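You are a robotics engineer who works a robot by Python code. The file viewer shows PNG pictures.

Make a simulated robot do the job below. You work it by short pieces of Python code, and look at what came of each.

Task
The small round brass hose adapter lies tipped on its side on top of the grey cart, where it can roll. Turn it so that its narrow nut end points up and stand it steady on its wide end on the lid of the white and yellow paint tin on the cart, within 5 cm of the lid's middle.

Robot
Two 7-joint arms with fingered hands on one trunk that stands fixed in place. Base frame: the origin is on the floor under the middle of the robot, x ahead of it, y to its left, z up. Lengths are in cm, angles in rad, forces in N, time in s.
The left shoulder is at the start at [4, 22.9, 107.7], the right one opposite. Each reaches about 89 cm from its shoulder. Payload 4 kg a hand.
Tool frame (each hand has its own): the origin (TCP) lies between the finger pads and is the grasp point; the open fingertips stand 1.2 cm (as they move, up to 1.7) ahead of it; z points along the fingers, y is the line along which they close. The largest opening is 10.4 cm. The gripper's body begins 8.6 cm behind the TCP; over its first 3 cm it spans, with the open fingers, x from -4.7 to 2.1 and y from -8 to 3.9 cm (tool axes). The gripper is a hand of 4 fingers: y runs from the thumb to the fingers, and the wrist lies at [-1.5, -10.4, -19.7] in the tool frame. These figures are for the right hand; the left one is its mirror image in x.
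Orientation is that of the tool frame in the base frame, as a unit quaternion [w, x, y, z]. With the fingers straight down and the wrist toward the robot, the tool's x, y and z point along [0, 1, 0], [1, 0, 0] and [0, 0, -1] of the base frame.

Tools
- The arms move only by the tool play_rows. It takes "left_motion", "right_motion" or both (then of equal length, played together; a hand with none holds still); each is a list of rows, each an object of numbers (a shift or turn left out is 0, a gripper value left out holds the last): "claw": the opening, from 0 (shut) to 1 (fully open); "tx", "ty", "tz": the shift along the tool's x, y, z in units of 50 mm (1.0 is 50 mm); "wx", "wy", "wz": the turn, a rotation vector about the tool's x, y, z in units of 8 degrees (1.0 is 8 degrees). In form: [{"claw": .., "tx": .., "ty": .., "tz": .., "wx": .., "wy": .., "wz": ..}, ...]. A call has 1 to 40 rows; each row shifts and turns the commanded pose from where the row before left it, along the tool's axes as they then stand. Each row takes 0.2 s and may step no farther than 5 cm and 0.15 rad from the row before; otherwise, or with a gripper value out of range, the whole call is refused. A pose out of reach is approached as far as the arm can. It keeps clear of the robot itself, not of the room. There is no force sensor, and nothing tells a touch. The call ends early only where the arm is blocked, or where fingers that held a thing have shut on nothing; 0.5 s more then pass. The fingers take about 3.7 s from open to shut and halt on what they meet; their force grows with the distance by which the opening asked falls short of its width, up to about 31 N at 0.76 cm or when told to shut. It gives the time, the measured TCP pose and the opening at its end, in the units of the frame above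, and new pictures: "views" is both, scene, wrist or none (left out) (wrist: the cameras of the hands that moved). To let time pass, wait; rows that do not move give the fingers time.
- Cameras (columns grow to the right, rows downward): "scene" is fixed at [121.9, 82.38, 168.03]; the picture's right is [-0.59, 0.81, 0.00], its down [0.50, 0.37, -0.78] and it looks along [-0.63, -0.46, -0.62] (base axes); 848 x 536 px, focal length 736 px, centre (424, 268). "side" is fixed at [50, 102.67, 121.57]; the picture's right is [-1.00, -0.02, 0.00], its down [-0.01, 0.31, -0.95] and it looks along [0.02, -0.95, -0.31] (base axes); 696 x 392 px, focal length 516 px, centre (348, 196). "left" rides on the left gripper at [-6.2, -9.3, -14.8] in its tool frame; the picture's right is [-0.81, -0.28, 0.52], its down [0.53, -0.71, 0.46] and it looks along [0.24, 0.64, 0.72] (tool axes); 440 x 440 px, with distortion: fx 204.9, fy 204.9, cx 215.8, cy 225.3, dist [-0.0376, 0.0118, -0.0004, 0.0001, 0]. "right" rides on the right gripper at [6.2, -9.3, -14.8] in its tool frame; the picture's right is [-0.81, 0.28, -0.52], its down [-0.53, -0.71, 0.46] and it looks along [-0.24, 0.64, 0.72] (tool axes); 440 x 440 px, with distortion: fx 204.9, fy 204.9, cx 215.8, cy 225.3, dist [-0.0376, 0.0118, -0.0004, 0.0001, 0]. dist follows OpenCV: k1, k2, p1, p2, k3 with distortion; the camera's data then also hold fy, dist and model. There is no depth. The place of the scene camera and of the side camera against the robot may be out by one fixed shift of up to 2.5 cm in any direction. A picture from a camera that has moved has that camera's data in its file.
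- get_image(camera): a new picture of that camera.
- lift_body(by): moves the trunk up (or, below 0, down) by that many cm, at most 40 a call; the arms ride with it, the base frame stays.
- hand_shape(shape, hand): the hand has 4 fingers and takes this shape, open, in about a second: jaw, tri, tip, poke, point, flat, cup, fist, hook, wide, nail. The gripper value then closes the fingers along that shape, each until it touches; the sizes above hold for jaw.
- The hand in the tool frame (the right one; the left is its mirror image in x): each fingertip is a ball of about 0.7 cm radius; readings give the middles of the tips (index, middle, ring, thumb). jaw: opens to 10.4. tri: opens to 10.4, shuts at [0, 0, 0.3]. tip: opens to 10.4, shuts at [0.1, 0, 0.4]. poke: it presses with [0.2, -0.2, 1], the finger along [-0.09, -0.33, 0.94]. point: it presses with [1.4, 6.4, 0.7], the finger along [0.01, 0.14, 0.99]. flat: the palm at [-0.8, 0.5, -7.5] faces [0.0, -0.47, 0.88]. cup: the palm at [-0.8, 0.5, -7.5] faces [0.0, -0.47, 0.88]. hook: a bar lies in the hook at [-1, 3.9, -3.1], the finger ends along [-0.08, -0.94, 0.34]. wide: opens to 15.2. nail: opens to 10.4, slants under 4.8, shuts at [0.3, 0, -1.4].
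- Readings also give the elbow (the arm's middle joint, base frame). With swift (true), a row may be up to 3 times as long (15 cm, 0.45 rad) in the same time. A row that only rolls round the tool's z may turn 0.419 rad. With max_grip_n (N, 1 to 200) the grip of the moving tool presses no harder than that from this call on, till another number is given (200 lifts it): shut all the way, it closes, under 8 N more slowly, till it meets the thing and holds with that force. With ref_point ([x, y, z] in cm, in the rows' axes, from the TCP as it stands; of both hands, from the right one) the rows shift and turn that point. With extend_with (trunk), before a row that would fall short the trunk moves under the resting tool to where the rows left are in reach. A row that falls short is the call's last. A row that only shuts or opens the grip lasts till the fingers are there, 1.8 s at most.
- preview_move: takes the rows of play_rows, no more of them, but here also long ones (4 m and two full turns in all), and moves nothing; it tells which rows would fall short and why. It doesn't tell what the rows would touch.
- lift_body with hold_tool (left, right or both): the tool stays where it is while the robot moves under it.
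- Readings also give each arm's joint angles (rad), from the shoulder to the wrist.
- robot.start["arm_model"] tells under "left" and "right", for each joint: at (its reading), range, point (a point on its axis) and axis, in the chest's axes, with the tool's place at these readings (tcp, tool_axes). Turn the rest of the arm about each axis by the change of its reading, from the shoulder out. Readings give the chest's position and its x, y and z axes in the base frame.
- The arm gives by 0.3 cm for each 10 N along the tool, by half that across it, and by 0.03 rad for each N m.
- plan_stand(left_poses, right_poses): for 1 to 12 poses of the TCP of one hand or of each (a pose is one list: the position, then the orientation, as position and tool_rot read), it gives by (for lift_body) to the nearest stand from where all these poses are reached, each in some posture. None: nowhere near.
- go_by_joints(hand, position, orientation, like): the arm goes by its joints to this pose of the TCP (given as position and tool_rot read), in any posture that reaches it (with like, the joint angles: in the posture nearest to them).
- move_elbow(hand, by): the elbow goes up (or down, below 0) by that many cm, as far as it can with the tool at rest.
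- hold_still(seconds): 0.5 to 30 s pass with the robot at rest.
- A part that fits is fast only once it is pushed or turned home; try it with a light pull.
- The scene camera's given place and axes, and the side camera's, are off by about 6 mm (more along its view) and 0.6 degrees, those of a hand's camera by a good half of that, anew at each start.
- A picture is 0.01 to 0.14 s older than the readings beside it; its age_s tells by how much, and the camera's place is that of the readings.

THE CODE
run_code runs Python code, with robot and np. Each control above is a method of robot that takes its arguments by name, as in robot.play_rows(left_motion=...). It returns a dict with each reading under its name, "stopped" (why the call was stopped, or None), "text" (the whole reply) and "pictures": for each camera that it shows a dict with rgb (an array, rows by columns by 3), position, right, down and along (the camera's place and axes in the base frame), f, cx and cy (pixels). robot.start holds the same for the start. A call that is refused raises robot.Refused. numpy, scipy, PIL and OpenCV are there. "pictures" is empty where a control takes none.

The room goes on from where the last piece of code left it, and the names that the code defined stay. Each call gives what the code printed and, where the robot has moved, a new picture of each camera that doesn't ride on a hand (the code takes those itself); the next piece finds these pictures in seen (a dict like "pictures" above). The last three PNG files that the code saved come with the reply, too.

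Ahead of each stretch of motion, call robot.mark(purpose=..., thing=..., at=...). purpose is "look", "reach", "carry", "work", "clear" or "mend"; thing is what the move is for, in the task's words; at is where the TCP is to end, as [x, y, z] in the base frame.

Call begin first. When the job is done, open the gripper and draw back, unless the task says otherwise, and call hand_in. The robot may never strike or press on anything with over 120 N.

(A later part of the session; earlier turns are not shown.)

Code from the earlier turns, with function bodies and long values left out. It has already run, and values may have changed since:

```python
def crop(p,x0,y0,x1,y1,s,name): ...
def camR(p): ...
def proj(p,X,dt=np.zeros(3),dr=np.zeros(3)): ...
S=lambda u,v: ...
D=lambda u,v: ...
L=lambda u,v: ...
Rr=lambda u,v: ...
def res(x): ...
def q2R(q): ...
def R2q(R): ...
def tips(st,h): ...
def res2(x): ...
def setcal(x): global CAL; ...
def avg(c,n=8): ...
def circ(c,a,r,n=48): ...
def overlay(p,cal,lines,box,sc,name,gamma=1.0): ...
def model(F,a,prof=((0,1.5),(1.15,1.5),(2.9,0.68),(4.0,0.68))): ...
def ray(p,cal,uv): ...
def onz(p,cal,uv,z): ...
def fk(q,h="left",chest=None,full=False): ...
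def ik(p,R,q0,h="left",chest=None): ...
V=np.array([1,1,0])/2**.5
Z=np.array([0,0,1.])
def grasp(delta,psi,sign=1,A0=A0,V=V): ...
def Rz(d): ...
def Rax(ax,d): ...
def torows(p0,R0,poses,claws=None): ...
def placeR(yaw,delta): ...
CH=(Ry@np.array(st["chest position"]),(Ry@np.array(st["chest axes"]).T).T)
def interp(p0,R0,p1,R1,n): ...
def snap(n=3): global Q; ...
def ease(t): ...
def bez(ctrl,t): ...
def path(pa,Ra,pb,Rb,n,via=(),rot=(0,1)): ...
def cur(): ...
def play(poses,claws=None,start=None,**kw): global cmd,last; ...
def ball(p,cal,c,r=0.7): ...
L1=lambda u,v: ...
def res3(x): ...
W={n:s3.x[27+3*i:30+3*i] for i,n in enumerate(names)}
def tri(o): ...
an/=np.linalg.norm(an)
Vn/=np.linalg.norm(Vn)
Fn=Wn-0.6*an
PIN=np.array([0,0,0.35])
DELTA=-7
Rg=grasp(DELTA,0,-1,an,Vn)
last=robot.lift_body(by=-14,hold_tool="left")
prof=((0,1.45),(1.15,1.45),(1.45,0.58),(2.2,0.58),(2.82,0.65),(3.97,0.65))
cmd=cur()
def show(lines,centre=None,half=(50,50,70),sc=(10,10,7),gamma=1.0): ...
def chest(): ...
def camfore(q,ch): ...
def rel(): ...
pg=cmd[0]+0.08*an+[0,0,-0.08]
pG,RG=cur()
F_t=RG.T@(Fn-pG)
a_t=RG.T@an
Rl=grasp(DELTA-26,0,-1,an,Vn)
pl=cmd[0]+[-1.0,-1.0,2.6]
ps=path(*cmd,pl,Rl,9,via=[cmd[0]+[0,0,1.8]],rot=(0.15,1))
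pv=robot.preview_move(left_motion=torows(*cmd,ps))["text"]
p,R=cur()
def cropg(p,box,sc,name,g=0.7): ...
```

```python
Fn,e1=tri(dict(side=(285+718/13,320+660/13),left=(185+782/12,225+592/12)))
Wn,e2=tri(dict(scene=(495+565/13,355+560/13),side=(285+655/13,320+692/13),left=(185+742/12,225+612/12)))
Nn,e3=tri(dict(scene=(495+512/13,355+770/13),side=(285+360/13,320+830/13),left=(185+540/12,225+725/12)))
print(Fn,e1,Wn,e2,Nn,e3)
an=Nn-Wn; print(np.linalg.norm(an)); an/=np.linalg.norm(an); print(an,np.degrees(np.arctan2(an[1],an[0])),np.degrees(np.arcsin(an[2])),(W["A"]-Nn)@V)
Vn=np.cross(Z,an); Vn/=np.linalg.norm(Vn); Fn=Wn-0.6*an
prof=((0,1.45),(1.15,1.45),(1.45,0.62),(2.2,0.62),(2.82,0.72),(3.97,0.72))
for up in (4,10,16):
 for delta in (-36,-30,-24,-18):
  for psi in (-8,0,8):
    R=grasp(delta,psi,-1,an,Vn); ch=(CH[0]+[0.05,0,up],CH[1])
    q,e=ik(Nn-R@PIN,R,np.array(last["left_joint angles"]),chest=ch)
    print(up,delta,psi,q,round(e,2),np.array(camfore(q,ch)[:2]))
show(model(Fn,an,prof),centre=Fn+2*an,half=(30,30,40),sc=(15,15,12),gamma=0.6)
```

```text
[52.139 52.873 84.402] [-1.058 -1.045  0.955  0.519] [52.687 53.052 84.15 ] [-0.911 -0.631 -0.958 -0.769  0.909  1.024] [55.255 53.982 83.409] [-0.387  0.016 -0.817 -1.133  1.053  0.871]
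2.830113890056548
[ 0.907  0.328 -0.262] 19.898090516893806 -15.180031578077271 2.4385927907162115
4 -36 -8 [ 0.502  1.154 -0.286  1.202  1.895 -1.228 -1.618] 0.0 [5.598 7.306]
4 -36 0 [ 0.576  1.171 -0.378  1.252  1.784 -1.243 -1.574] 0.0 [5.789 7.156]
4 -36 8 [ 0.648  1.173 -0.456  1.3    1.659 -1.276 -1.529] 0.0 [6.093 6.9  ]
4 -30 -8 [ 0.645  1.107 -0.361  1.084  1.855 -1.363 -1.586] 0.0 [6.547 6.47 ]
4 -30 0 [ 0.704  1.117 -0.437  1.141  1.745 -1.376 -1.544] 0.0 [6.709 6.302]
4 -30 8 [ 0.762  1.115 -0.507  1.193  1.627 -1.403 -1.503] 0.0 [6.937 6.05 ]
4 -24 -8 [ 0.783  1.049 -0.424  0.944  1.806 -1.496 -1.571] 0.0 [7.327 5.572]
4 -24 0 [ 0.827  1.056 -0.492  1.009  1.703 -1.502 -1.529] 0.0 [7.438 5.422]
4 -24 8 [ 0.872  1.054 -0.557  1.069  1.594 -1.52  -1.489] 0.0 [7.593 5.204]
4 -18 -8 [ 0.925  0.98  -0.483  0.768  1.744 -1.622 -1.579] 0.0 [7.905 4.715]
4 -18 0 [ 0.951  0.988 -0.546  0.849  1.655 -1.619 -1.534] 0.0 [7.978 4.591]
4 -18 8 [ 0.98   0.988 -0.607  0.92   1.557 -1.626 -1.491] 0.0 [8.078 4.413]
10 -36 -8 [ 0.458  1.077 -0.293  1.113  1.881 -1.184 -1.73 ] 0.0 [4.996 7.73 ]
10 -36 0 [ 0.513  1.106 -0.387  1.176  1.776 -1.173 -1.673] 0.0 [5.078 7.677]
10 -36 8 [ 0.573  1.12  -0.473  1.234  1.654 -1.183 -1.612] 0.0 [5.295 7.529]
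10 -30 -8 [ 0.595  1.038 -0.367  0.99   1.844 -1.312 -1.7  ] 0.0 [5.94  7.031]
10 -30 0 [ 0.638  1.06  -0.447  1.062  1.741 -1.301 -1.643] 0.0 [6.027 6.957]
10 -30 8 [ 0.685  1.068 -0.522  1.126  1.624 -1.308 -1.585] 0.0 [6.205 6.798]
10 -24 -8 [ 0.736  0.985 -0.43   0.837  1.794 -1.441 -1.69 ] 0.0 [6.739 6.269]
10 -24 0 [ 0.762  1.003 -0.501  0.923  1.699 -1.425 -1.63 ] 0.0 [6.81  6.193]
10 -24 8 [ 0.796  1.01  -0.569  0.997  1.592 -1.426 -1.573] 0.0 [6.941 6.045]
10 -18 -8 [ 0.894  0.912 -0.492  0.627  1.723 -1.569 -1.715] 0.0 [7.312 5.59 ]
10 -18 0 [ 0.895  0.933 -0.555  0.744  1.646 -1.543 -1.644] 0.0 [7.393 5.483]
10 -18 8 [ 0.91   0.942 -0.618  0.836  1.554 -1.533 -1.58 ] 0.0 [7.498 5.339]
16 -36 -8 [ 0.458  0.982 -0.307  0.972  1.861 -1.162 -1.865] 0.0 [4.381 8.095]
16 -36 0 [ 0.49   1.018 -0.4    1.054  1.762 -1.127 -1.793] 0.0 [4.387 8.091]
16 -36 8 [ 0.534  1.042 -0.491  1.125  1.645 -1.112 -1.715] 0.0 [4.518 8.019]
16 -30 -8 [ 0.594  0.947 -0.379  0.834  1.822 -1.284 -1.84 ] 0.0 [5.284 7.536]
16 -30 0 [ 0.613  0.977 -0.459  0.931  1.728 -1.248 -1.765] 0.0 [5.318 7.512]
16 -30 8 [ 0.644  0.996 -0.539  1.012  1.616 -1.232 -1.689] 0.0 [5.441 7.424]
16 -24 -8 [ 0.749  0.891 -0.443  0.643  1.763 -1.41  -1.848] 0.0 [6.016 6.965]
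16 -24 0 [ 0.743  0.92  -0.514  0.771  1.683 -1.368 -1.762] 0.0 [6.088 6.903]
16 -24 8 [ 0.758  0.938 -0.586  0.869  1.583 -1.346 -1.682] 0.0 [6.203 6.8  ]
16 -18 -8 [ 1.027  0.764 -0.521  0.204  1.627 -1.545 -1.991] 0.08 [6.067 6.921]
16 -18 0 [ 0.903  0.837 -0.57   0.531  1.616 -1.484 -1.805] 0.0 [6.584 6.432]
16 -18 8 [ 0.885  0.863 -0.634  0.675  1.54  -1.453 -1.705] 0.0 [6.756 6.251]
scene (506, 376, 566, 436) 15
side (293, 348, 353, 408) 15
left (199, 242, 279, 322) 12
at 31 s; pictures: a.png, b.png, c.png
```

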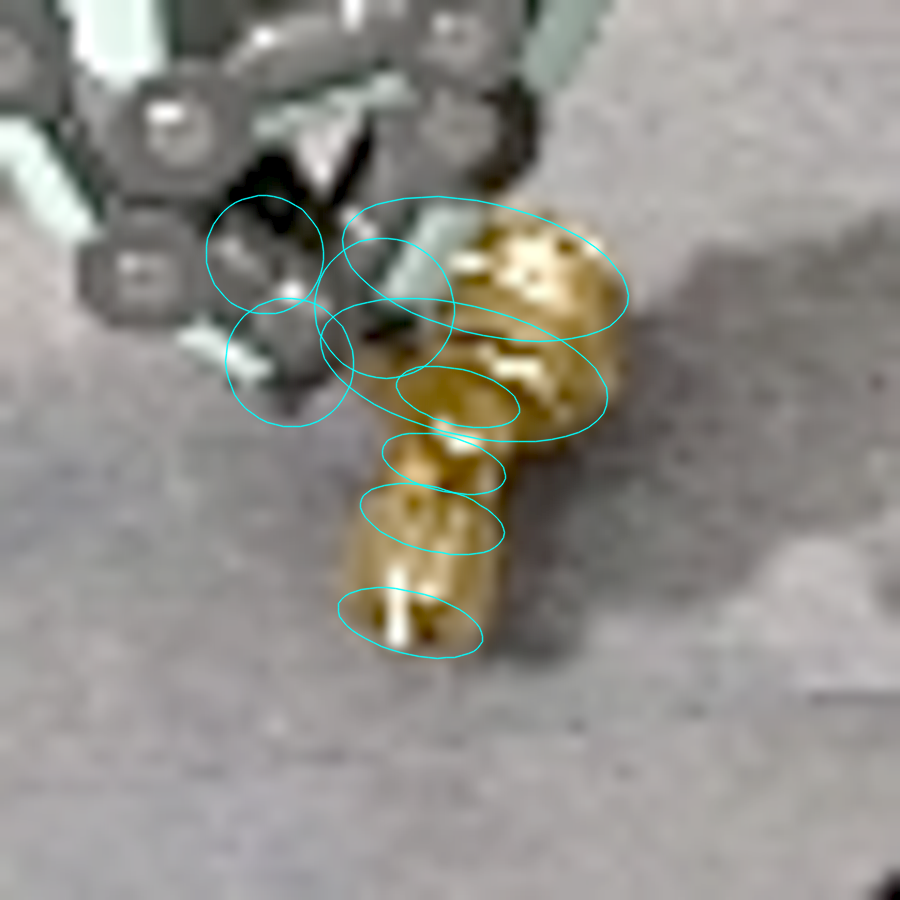

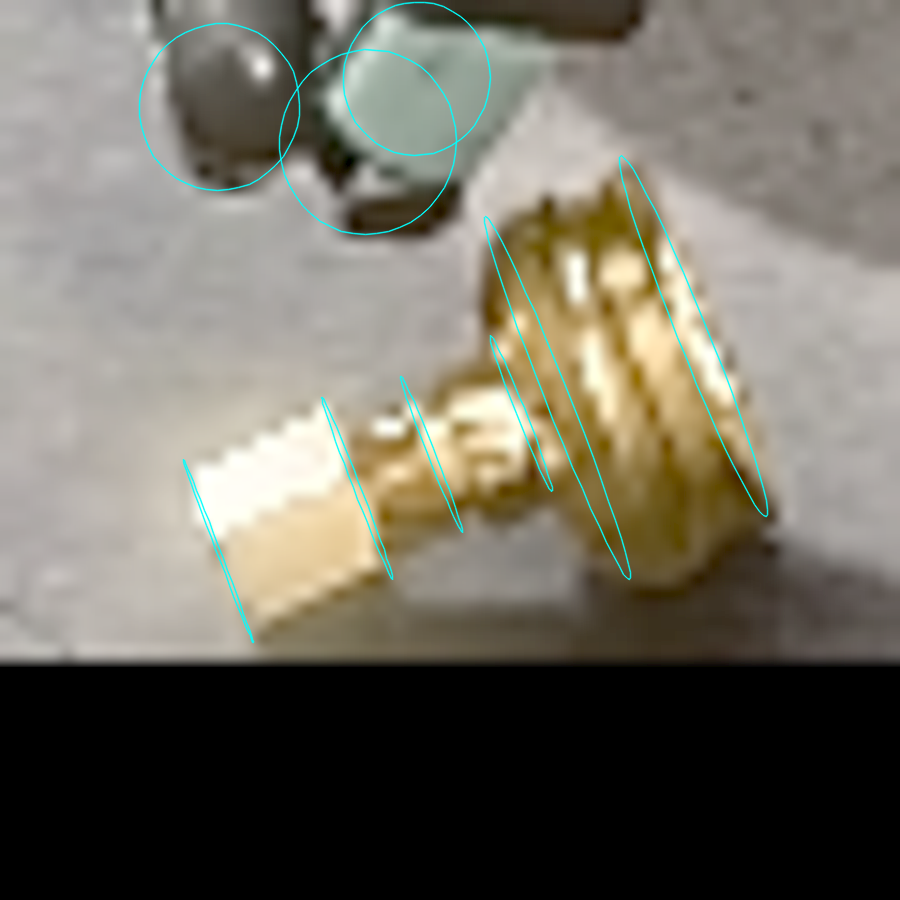

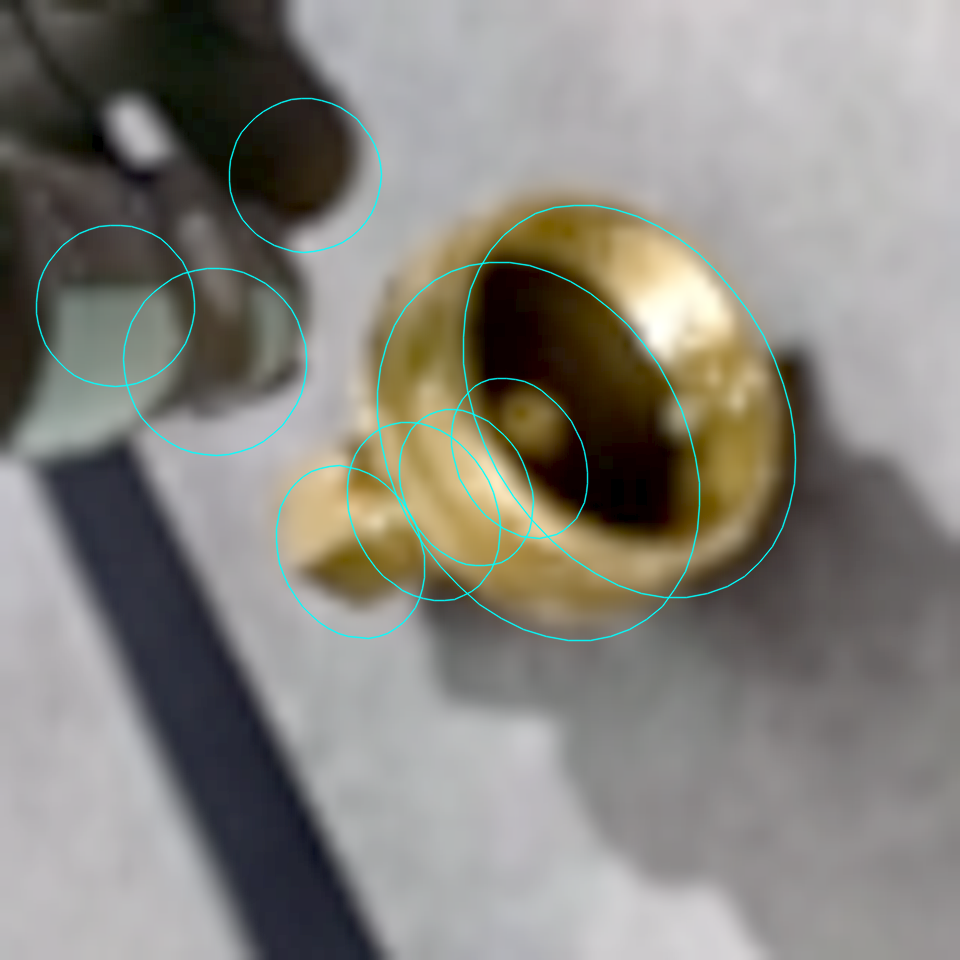

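```python
DELTA=-30; PIN=np.array([0,-0.03,0.35])
Rg=grasp(DELTA,0,-1,an,Vn); pgr=Fn+3.3*an-Rg@PIN; print(pgr,Fn+3.3*an)
robot.mark(purpose="mend",thing="brass hose adapter",at=[float(v) for v in pgr])
cmd=cur()
ppre=pgr+[0,0,3.8]
play(path(*cmd,ppre,Rg,6,via=[cmd[0]+[0,0,1.3]]),[0.1,0.15,0.2,0.25,0.3,0.35])
last=robot.hand_shape(shape="tip",hand="left"); print(last["left_fingertips"])
err=cur()[0]-cmd[0]; print(err)
# fingers narrow first while sinking slowly, then the last part down
zs=np.r_[np.linspace(3.75,2.7,12),2.3,1.8,1.3,0.85,0.55,0.4]
ps=[(pgr+[0,0,z],Rg) for z in zs]
play(ps,list(np.maximum(np.linspace(0.9,-0.15,18),0.24)))
rel()
snap()
def show(lines,centre=None,half=(50,50,70),sc=(10,10,7),gamma=1.0,fs=((0,.56),(3,.66))):
    t=tips(last,"left"); centre=(t[0]+t[3])/2 if centre is None else centre
    for c,nm,h,s_ in zip(["scene","side","left"],"abc",half,sc):
        u,v=map(int,proj(Q[c],centre,*CAL[c])[0].round()); box=(u-h,v-h,u+h,v+h); print(c,box,s_)
        overlay(Q[c],CAL[c],list(lines)+[ball(Q[c],CAL[c],t[i],r) for i,r in fs],box,s_,nm+".png",gamma)
show([],centre=Fn+2.5*an,half=(30,30,40),sc=(15,15,12),gamma=0.6)
```

```text
[55.063 53.881 83.781] [55.137 53.939 83.443]
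stopped None t 32.7 pos [55.03 53.85 87.61] err [-0.033 -0.031  0.029] roterr [ 0.04  -0.216 -0.275] w 3.2
 tips [-0.89, 2.4, 0.39] [0.02, -2.37, 0.32] base [55.122 51.334 87.004] [54.331 56.117 87.305]
 q [0.757, 1.141, -0.426, 1.178, 1.742, -1.435, -1.489] elbow [16.46, 53.36, 102.49]
[[-0.14, 5.74, 0.36], [0.98, -0.39, -4.3], [2.53, -0.67, -5.58], [0.01, -5.88, 0.27]]
[-0.043 -0.011  0.009]
stopped None t 41.1 pos [54.85 53.76 84.12] err [-0.213 -0.121 -0.061] roterr [ 0.026 -0.219 -0.163] w 2.31
 tips [0.01, 2.02, 0.34] [0.0, -2.09, 0.29] base [55.624 51.891 83.796] [54.215 55.752 83.838]
 q [0.691, 1.122, -0.419, 1.155, 1.742, -1.382, -1.539] elbow [16.55, 53.49, 101.11]
t,v,n of tips:
 [[ 2.977 -2.091  0.278]
 [ 1.114  0.265  4.999]
 [ 2.955  2.019  0.316]]
scene (505, 379, 565, 439) 15
side (289, 349, 349, 409) 15
left (185, 224, 265, 304) 12
at 41 s; pictures: scene, side, a.png, b.png, c.png
```

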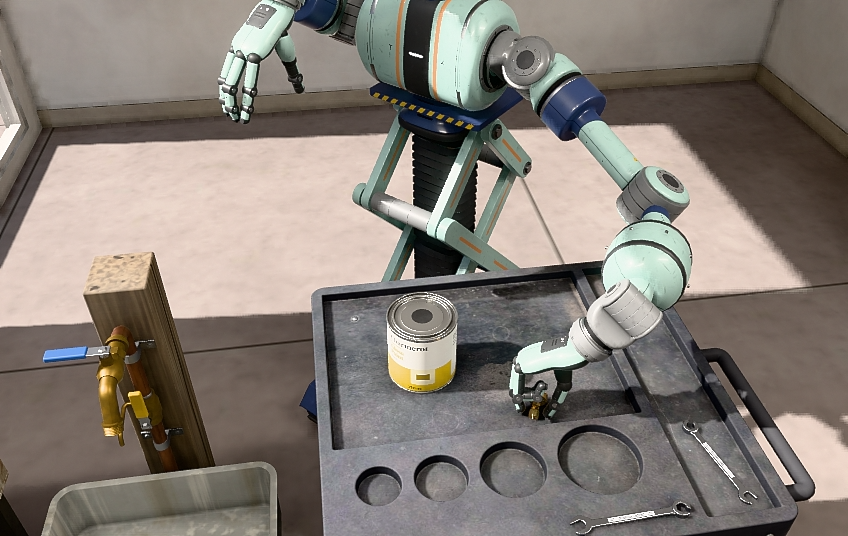

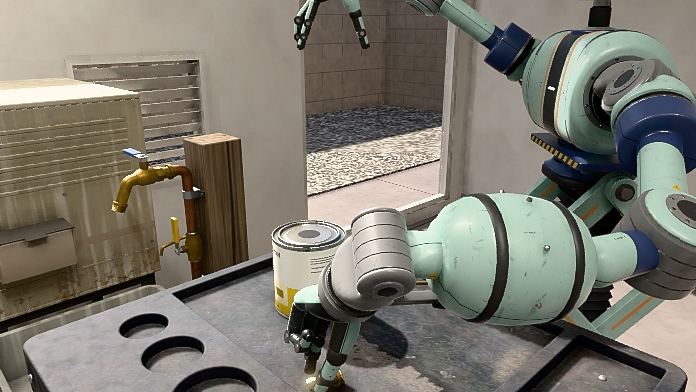

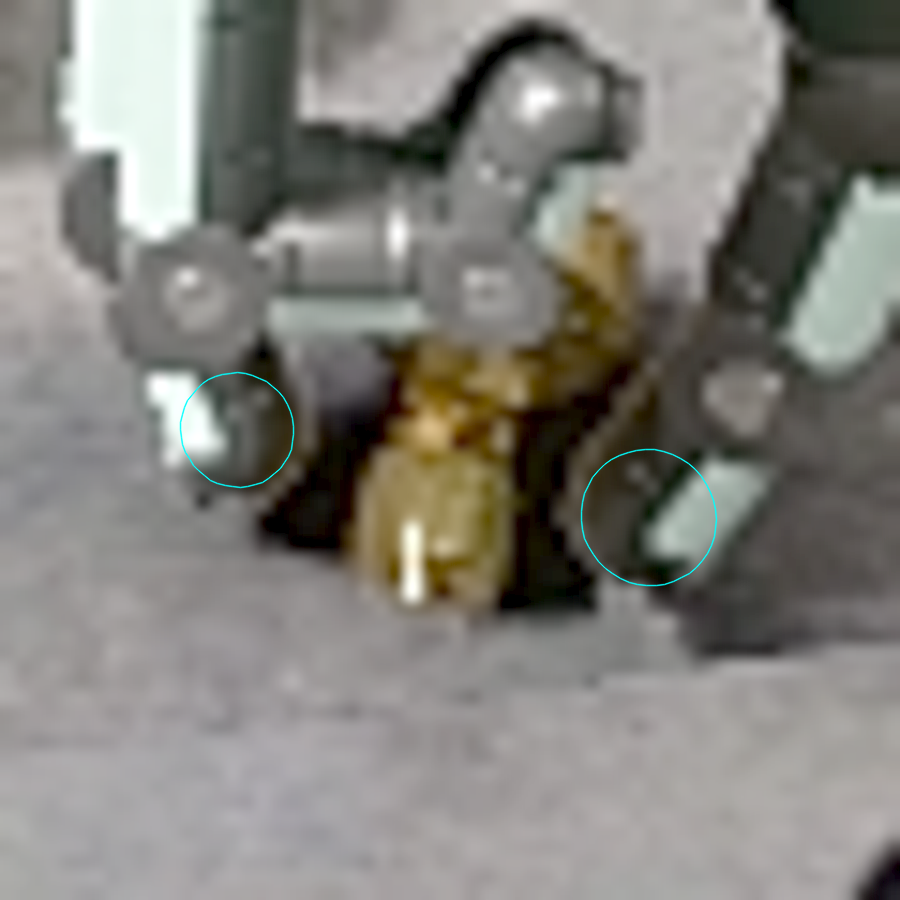

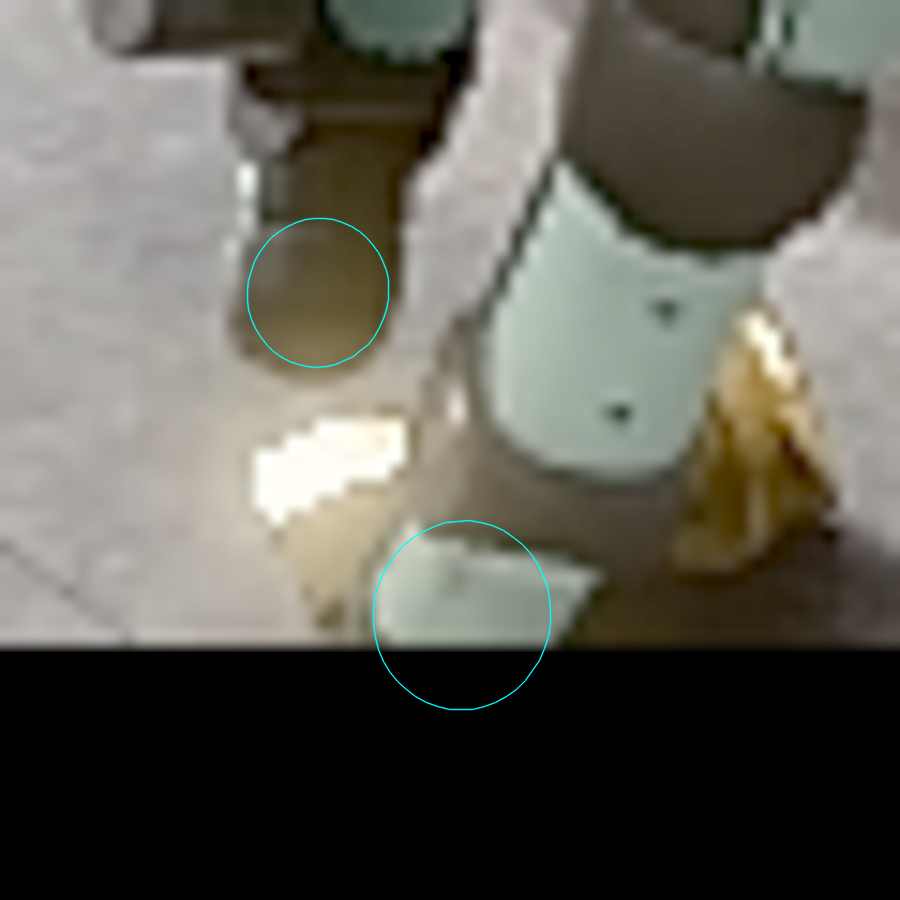

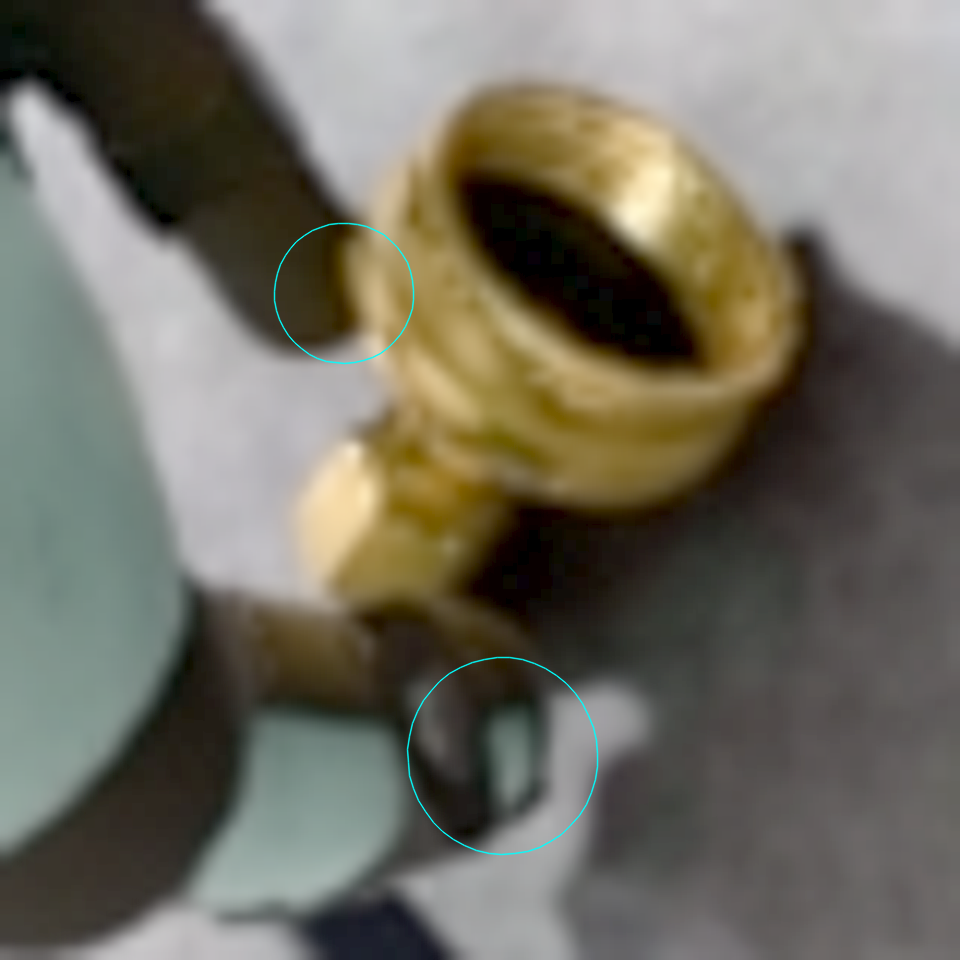

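```python
Nv=np.cross(an,Vn)
pg=cmd[0]+0.26*an-0.33*Nv
robot.mark(purpose="reach",thing="brass hose adapter",at=[float(v) for v in pgr])
play(path(*cmd,pg,Rg,3)+[(pg,Rg)]*5,[0.24,0.24,0.2,0,0,0,0,0],max_grip_n=3)
rel(); print(last["left_fingertips"])
last=robot.hold_still(seconds=0.8); print(last["clock"],last["left_width"],last["left_fingertips"]); rel()
snap(2)
show([],centre=Fn+2.5*an,half=(30,30,40),sc=(15,15,12),gamma=0.6)
```

```text
stopped None t 43.7 pos [55.17 54.08 83.81] err [-0.048  0.143  0.015] roterr [ 0.026 -0.219 -0.163] w 0.96
 tips [-0.17, 1.12, 0.37] [0.05, -1.27, 0.22] base [55.484 53.002 83.41 ] [54.84  55.311 83.609]
 q [0.7, 1.112, -0.422, 1.138, 1.735, -1.384, -1.548] elbow [16.41, 53.04, 100.68]
t,v,n of tips:
 [[ 3.316 -0.999 -0.03 ]
 [ 1.478  0.447  5.319]
 [ 3.438  1.391  0.21 ]]
[[-0.17, 1.12, 0.37], [0.93, -0.32, -5.18], [2.48, -0.57, -6.0], [0.05, -1.27, 0.22]]
44.5 0.96 [[-0.17, 1.12, 0.37], [0.93, -0.32, -5.18], [2.48, -0.57, -6.0], [0.05, -1.27, 0.22]]
t,v,n of tips:
 [[ 3.316 -0.999 -0.03 ]
 [ 1.478  0.447  5.319]
 [ 3.438  1.391  0.21 ]]
scene (505, 379, 565, 439) 15
side (289, 349, 349, 409) 15
left (184, 221, 264, 301) 12
at 45 s; pictures: scene, side, a.png, b.png, c.png
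```

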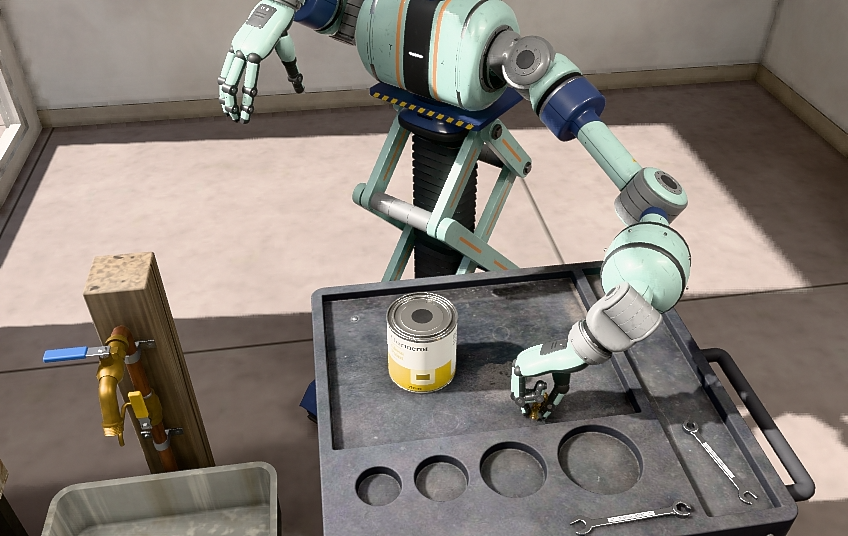

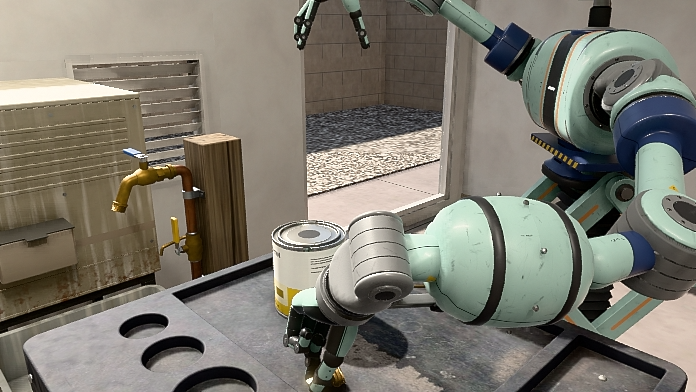

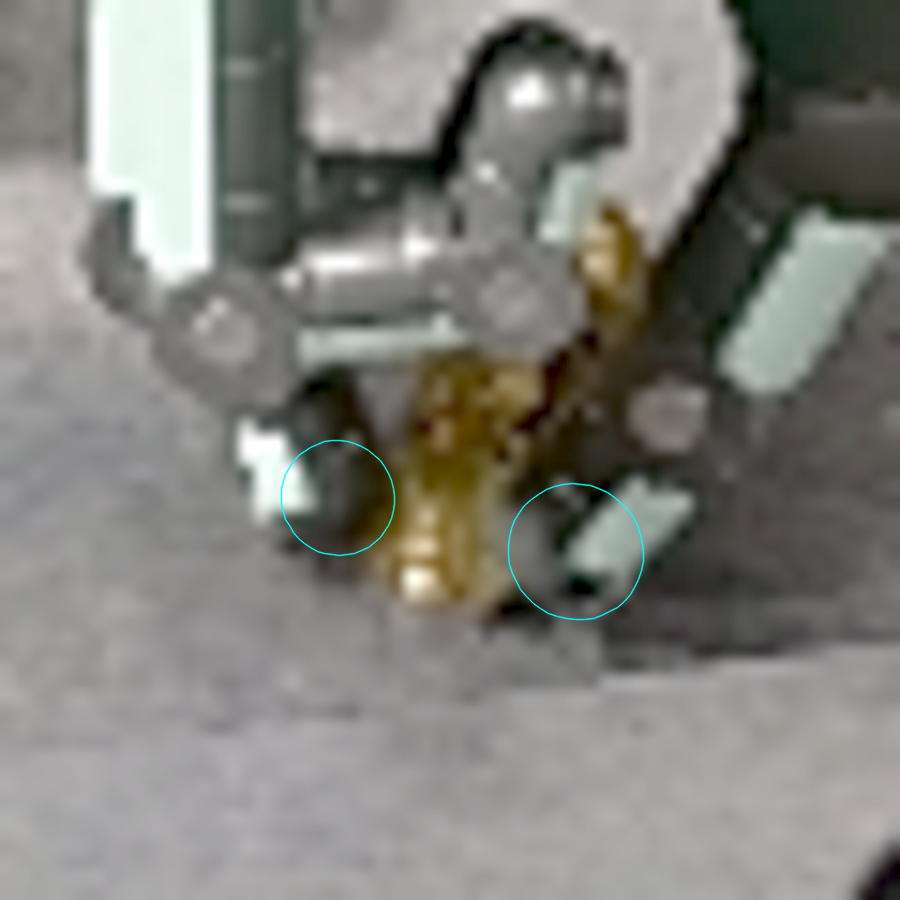

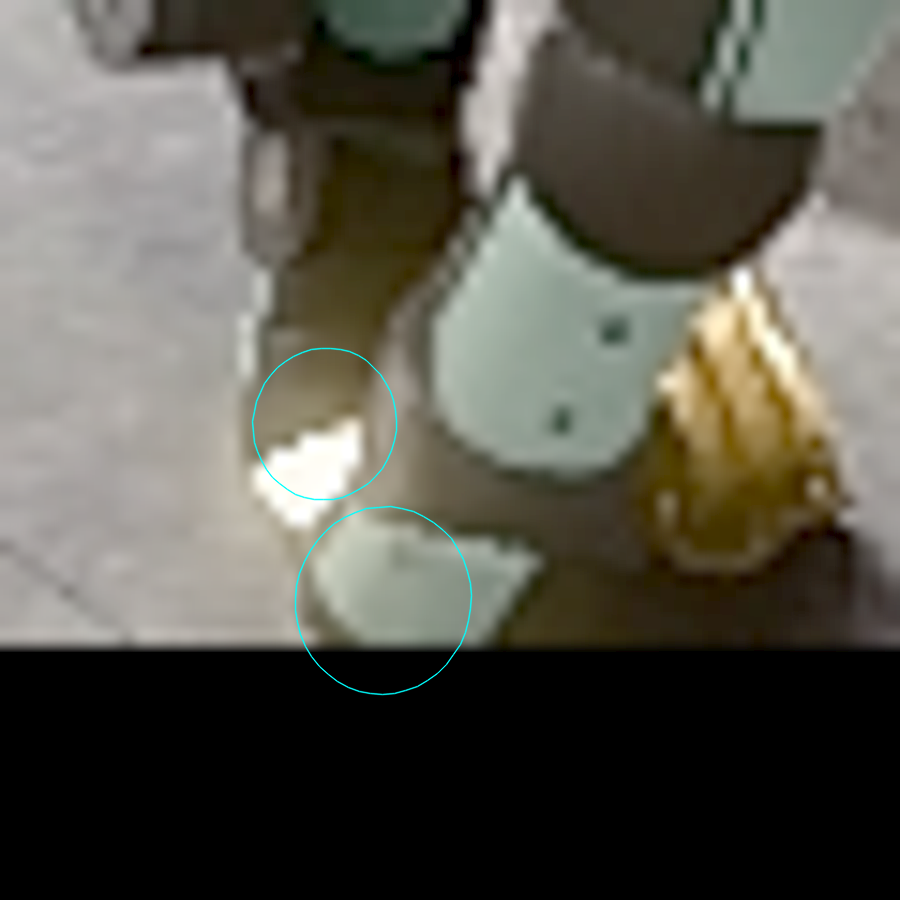

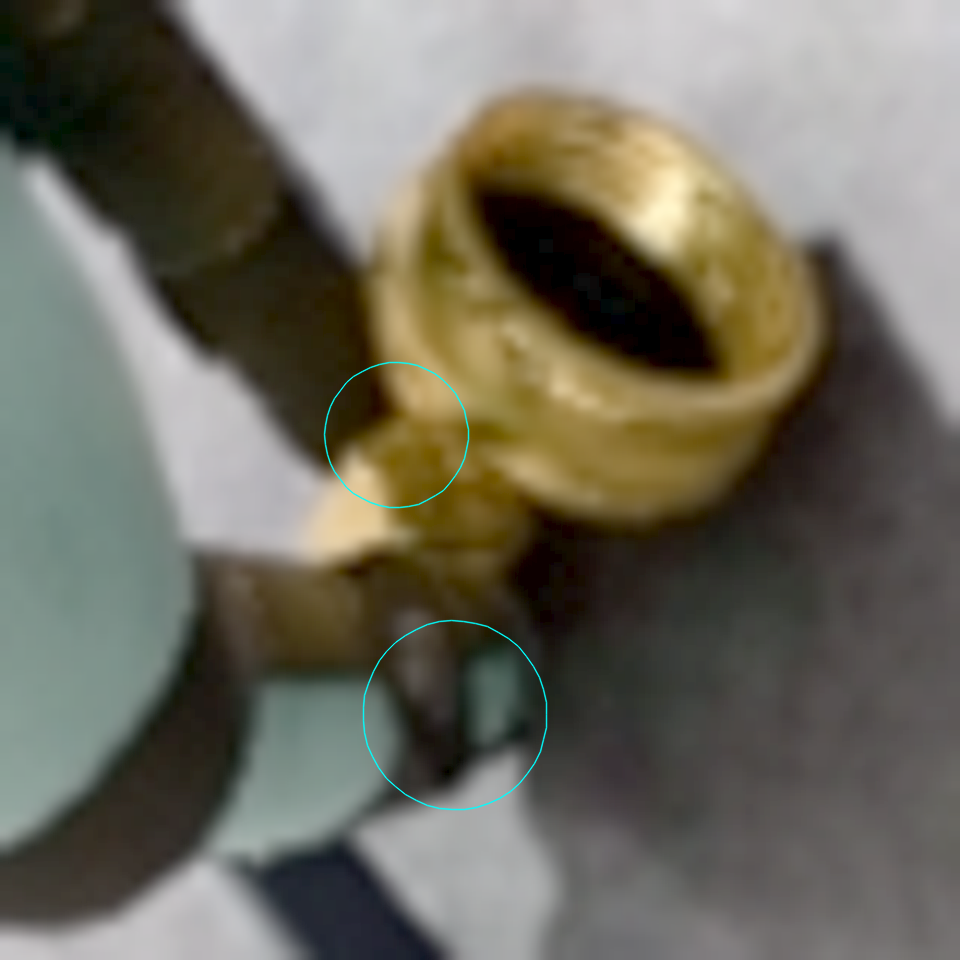

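```python
pG,RG=cur(); F_t=RG.T@(Fn+0.15*Vn-pG); a_t=RG.T@an; Qg=Q
robot.mark(purpose="carry",thing="brass hose adapter",at=[56.8,34.6,97.8])
play(path(*cmd,cmd[0]+[0,0,1.0],Rg,4)); print(last["left_fingertips"]); rel()
snap(1)
p,R=cur()
show(model(p+R@F_t,R@a_t,prof[:2]),centre=Fn+2.5*an+[0,0,1],half=(30,30,40),sc=(15,15,12),gamma=0.6)
```

```text
stopped None t 45.8 pos [55.21 54.01 84.82] err [-0.008  0.073  0.025] roterr [ 0.006 -0.107 -0.161] w 0.54
 tips [-0.18, 0.55, 0.27] [0.02, -0.87, 0.2] base [55.298 53.457 84.513] [54.983 54.853 84.631]
 q [0.717, 1.115, -0.421, 1.143, 1.731, -1.401, -1.534] elbow [16.79, 53.37, 101.3]
[[-0.18, 0.55, 0.27], [0.94, -0.24, -5.27], [2.48, -0.57, -6.0], [0.02, -0.87, 0.2]]
t,v,n of tips:
 [[ 3.007 -0.508  1.029]
 [ 1.2    0.286  6.384]
 [ 3.149  0.911  1.191]]
scene (506, 374, 566, 434) 15
side (289, 342, 349, 402) 15
left (184, 219, 264, 299) 12
at 46 s; pictures: scene, side, a.png, b.png, c.png
```

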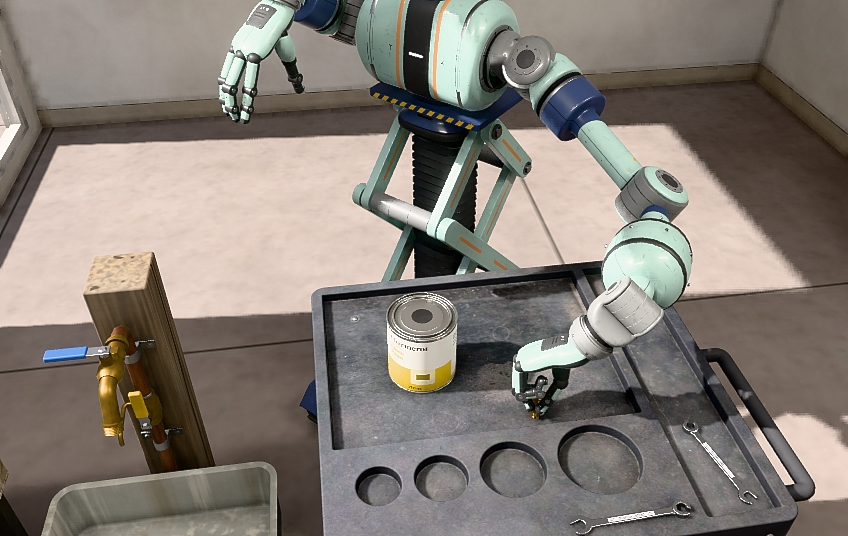

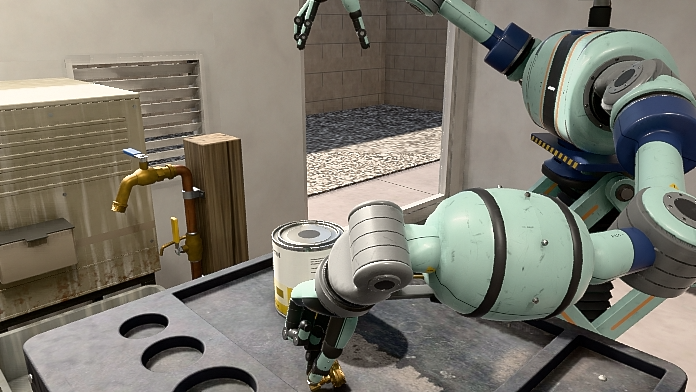

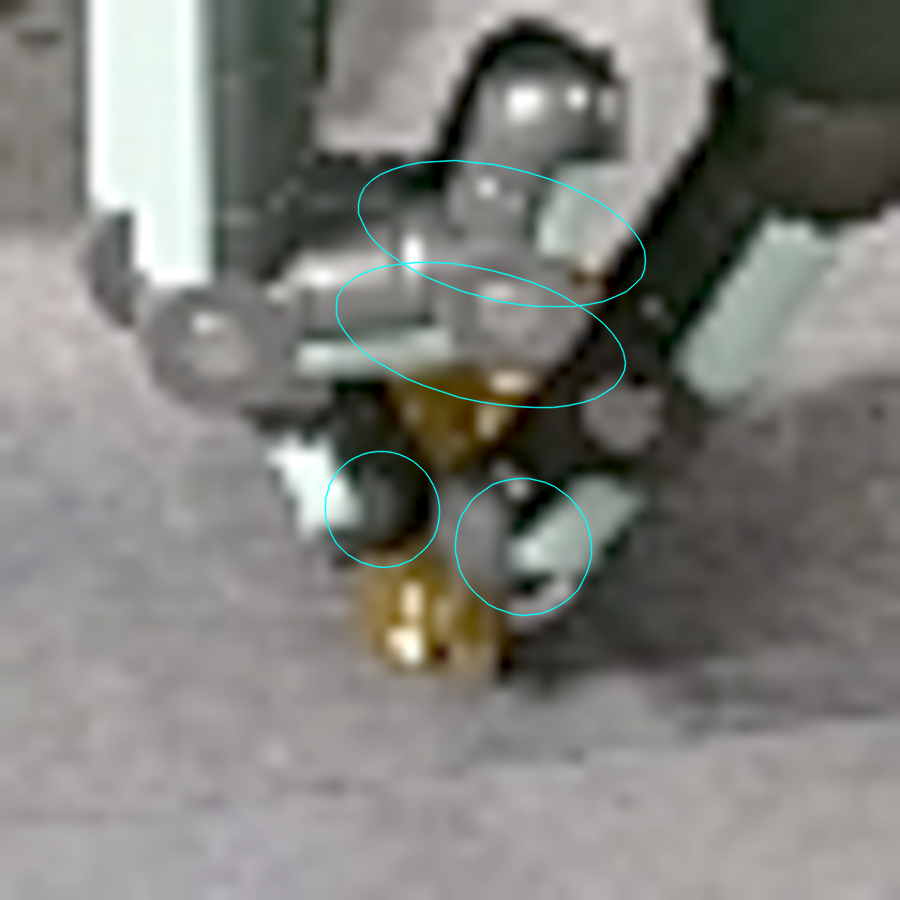

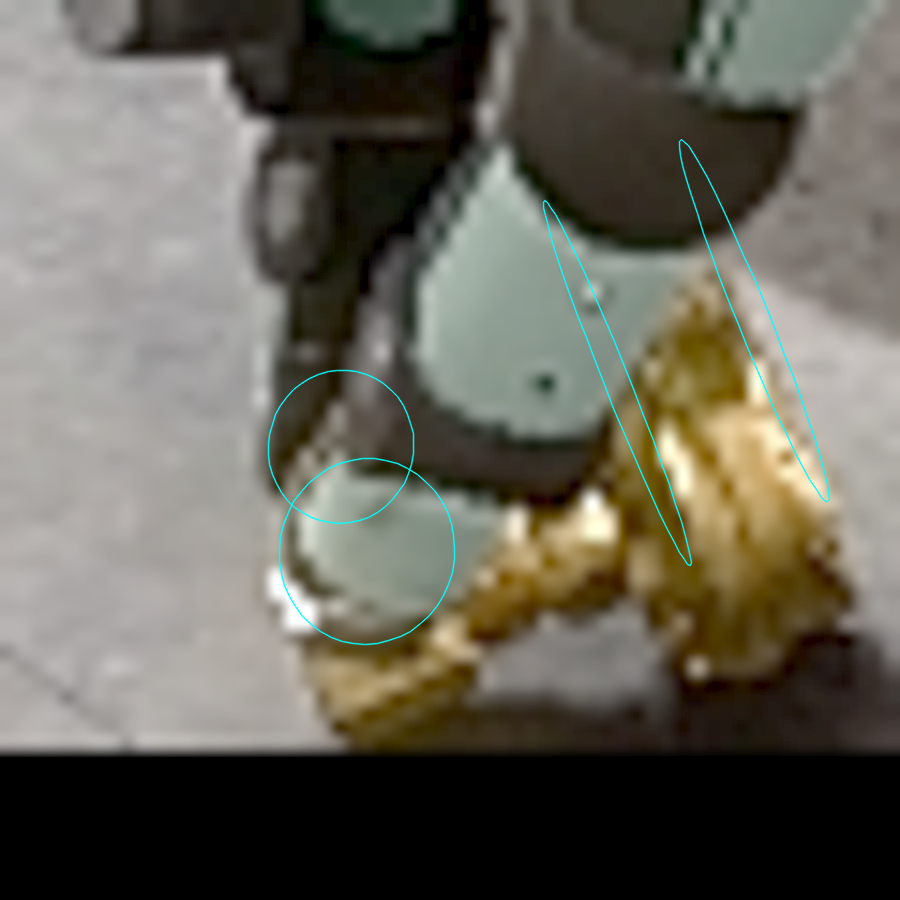

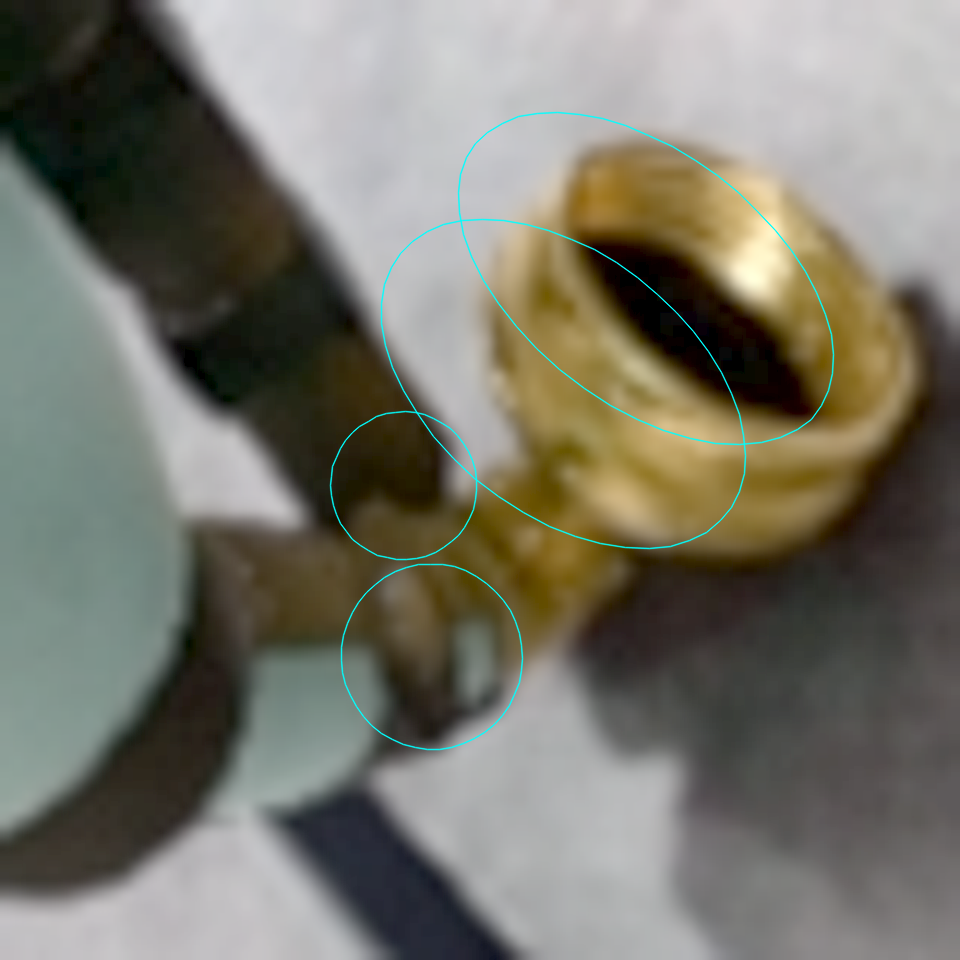

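```python
uh=np.array([an[0],an[1],0]); uh/=np.linalg.norm(uh)
mid=Fn+2.55*an+0.05*Vn; mid=mid-0.1*uh; mid[2]=83.33
pg=mid-Rg@PIN
robot.mark(purpose="mend",thing="brass hose adapter",at=[float(v) for v in pg])
p0=cmd[0]
ps=[(p0+(pg-p0)*np.array([f,f,g]),Rg) for f,g in [(0.1,-0.05),(0.3,-0.05),(0.5,0),(0.7,0.05),(0.85,0.25),(1,0.55),(1,0.85),(1,1)]]
play(ps,[0.23]*8)
rel(); print(pg,mid)
snap(3)
show(model(Fn,an,prof),centre=Fn+2.5*an,half=(30,30,40),sc=(15,15,12),gamma=0.6)
```

```text
stopped None t 47.7 pos [54.11 53.66 83.61] err [-0.161  0.013 -0.058] roterr [ 0.026 -0.219 -0.163] w 2.24
 tips [-0.08, 1.96, 0.42] [0.01, -2.02, 0.37] base [54.802 51.825 83.185] [53.527 55.597 83.253]
 q [0.641, 1.141, -0.398, 1.196, 1.759, -1.36, -1.531] elbow [15.49, 53.35, 100.92]
t,v,n of tips:
 [[ 2.369 -1.873 -0.519]
 [ 0.572  0.422  4.366]
 [ 2.433  2.106 -0.431]]
[54.271 53.647 83.668] [54.345 53.706 83.33 ]
scene (505, 379, 565, 439) 15
side (289, 349, 349, 409) 15
left (175, 227, 255, 307) 12
at 48 s; pictures: scene, side, a.png, b.png, c.png
```

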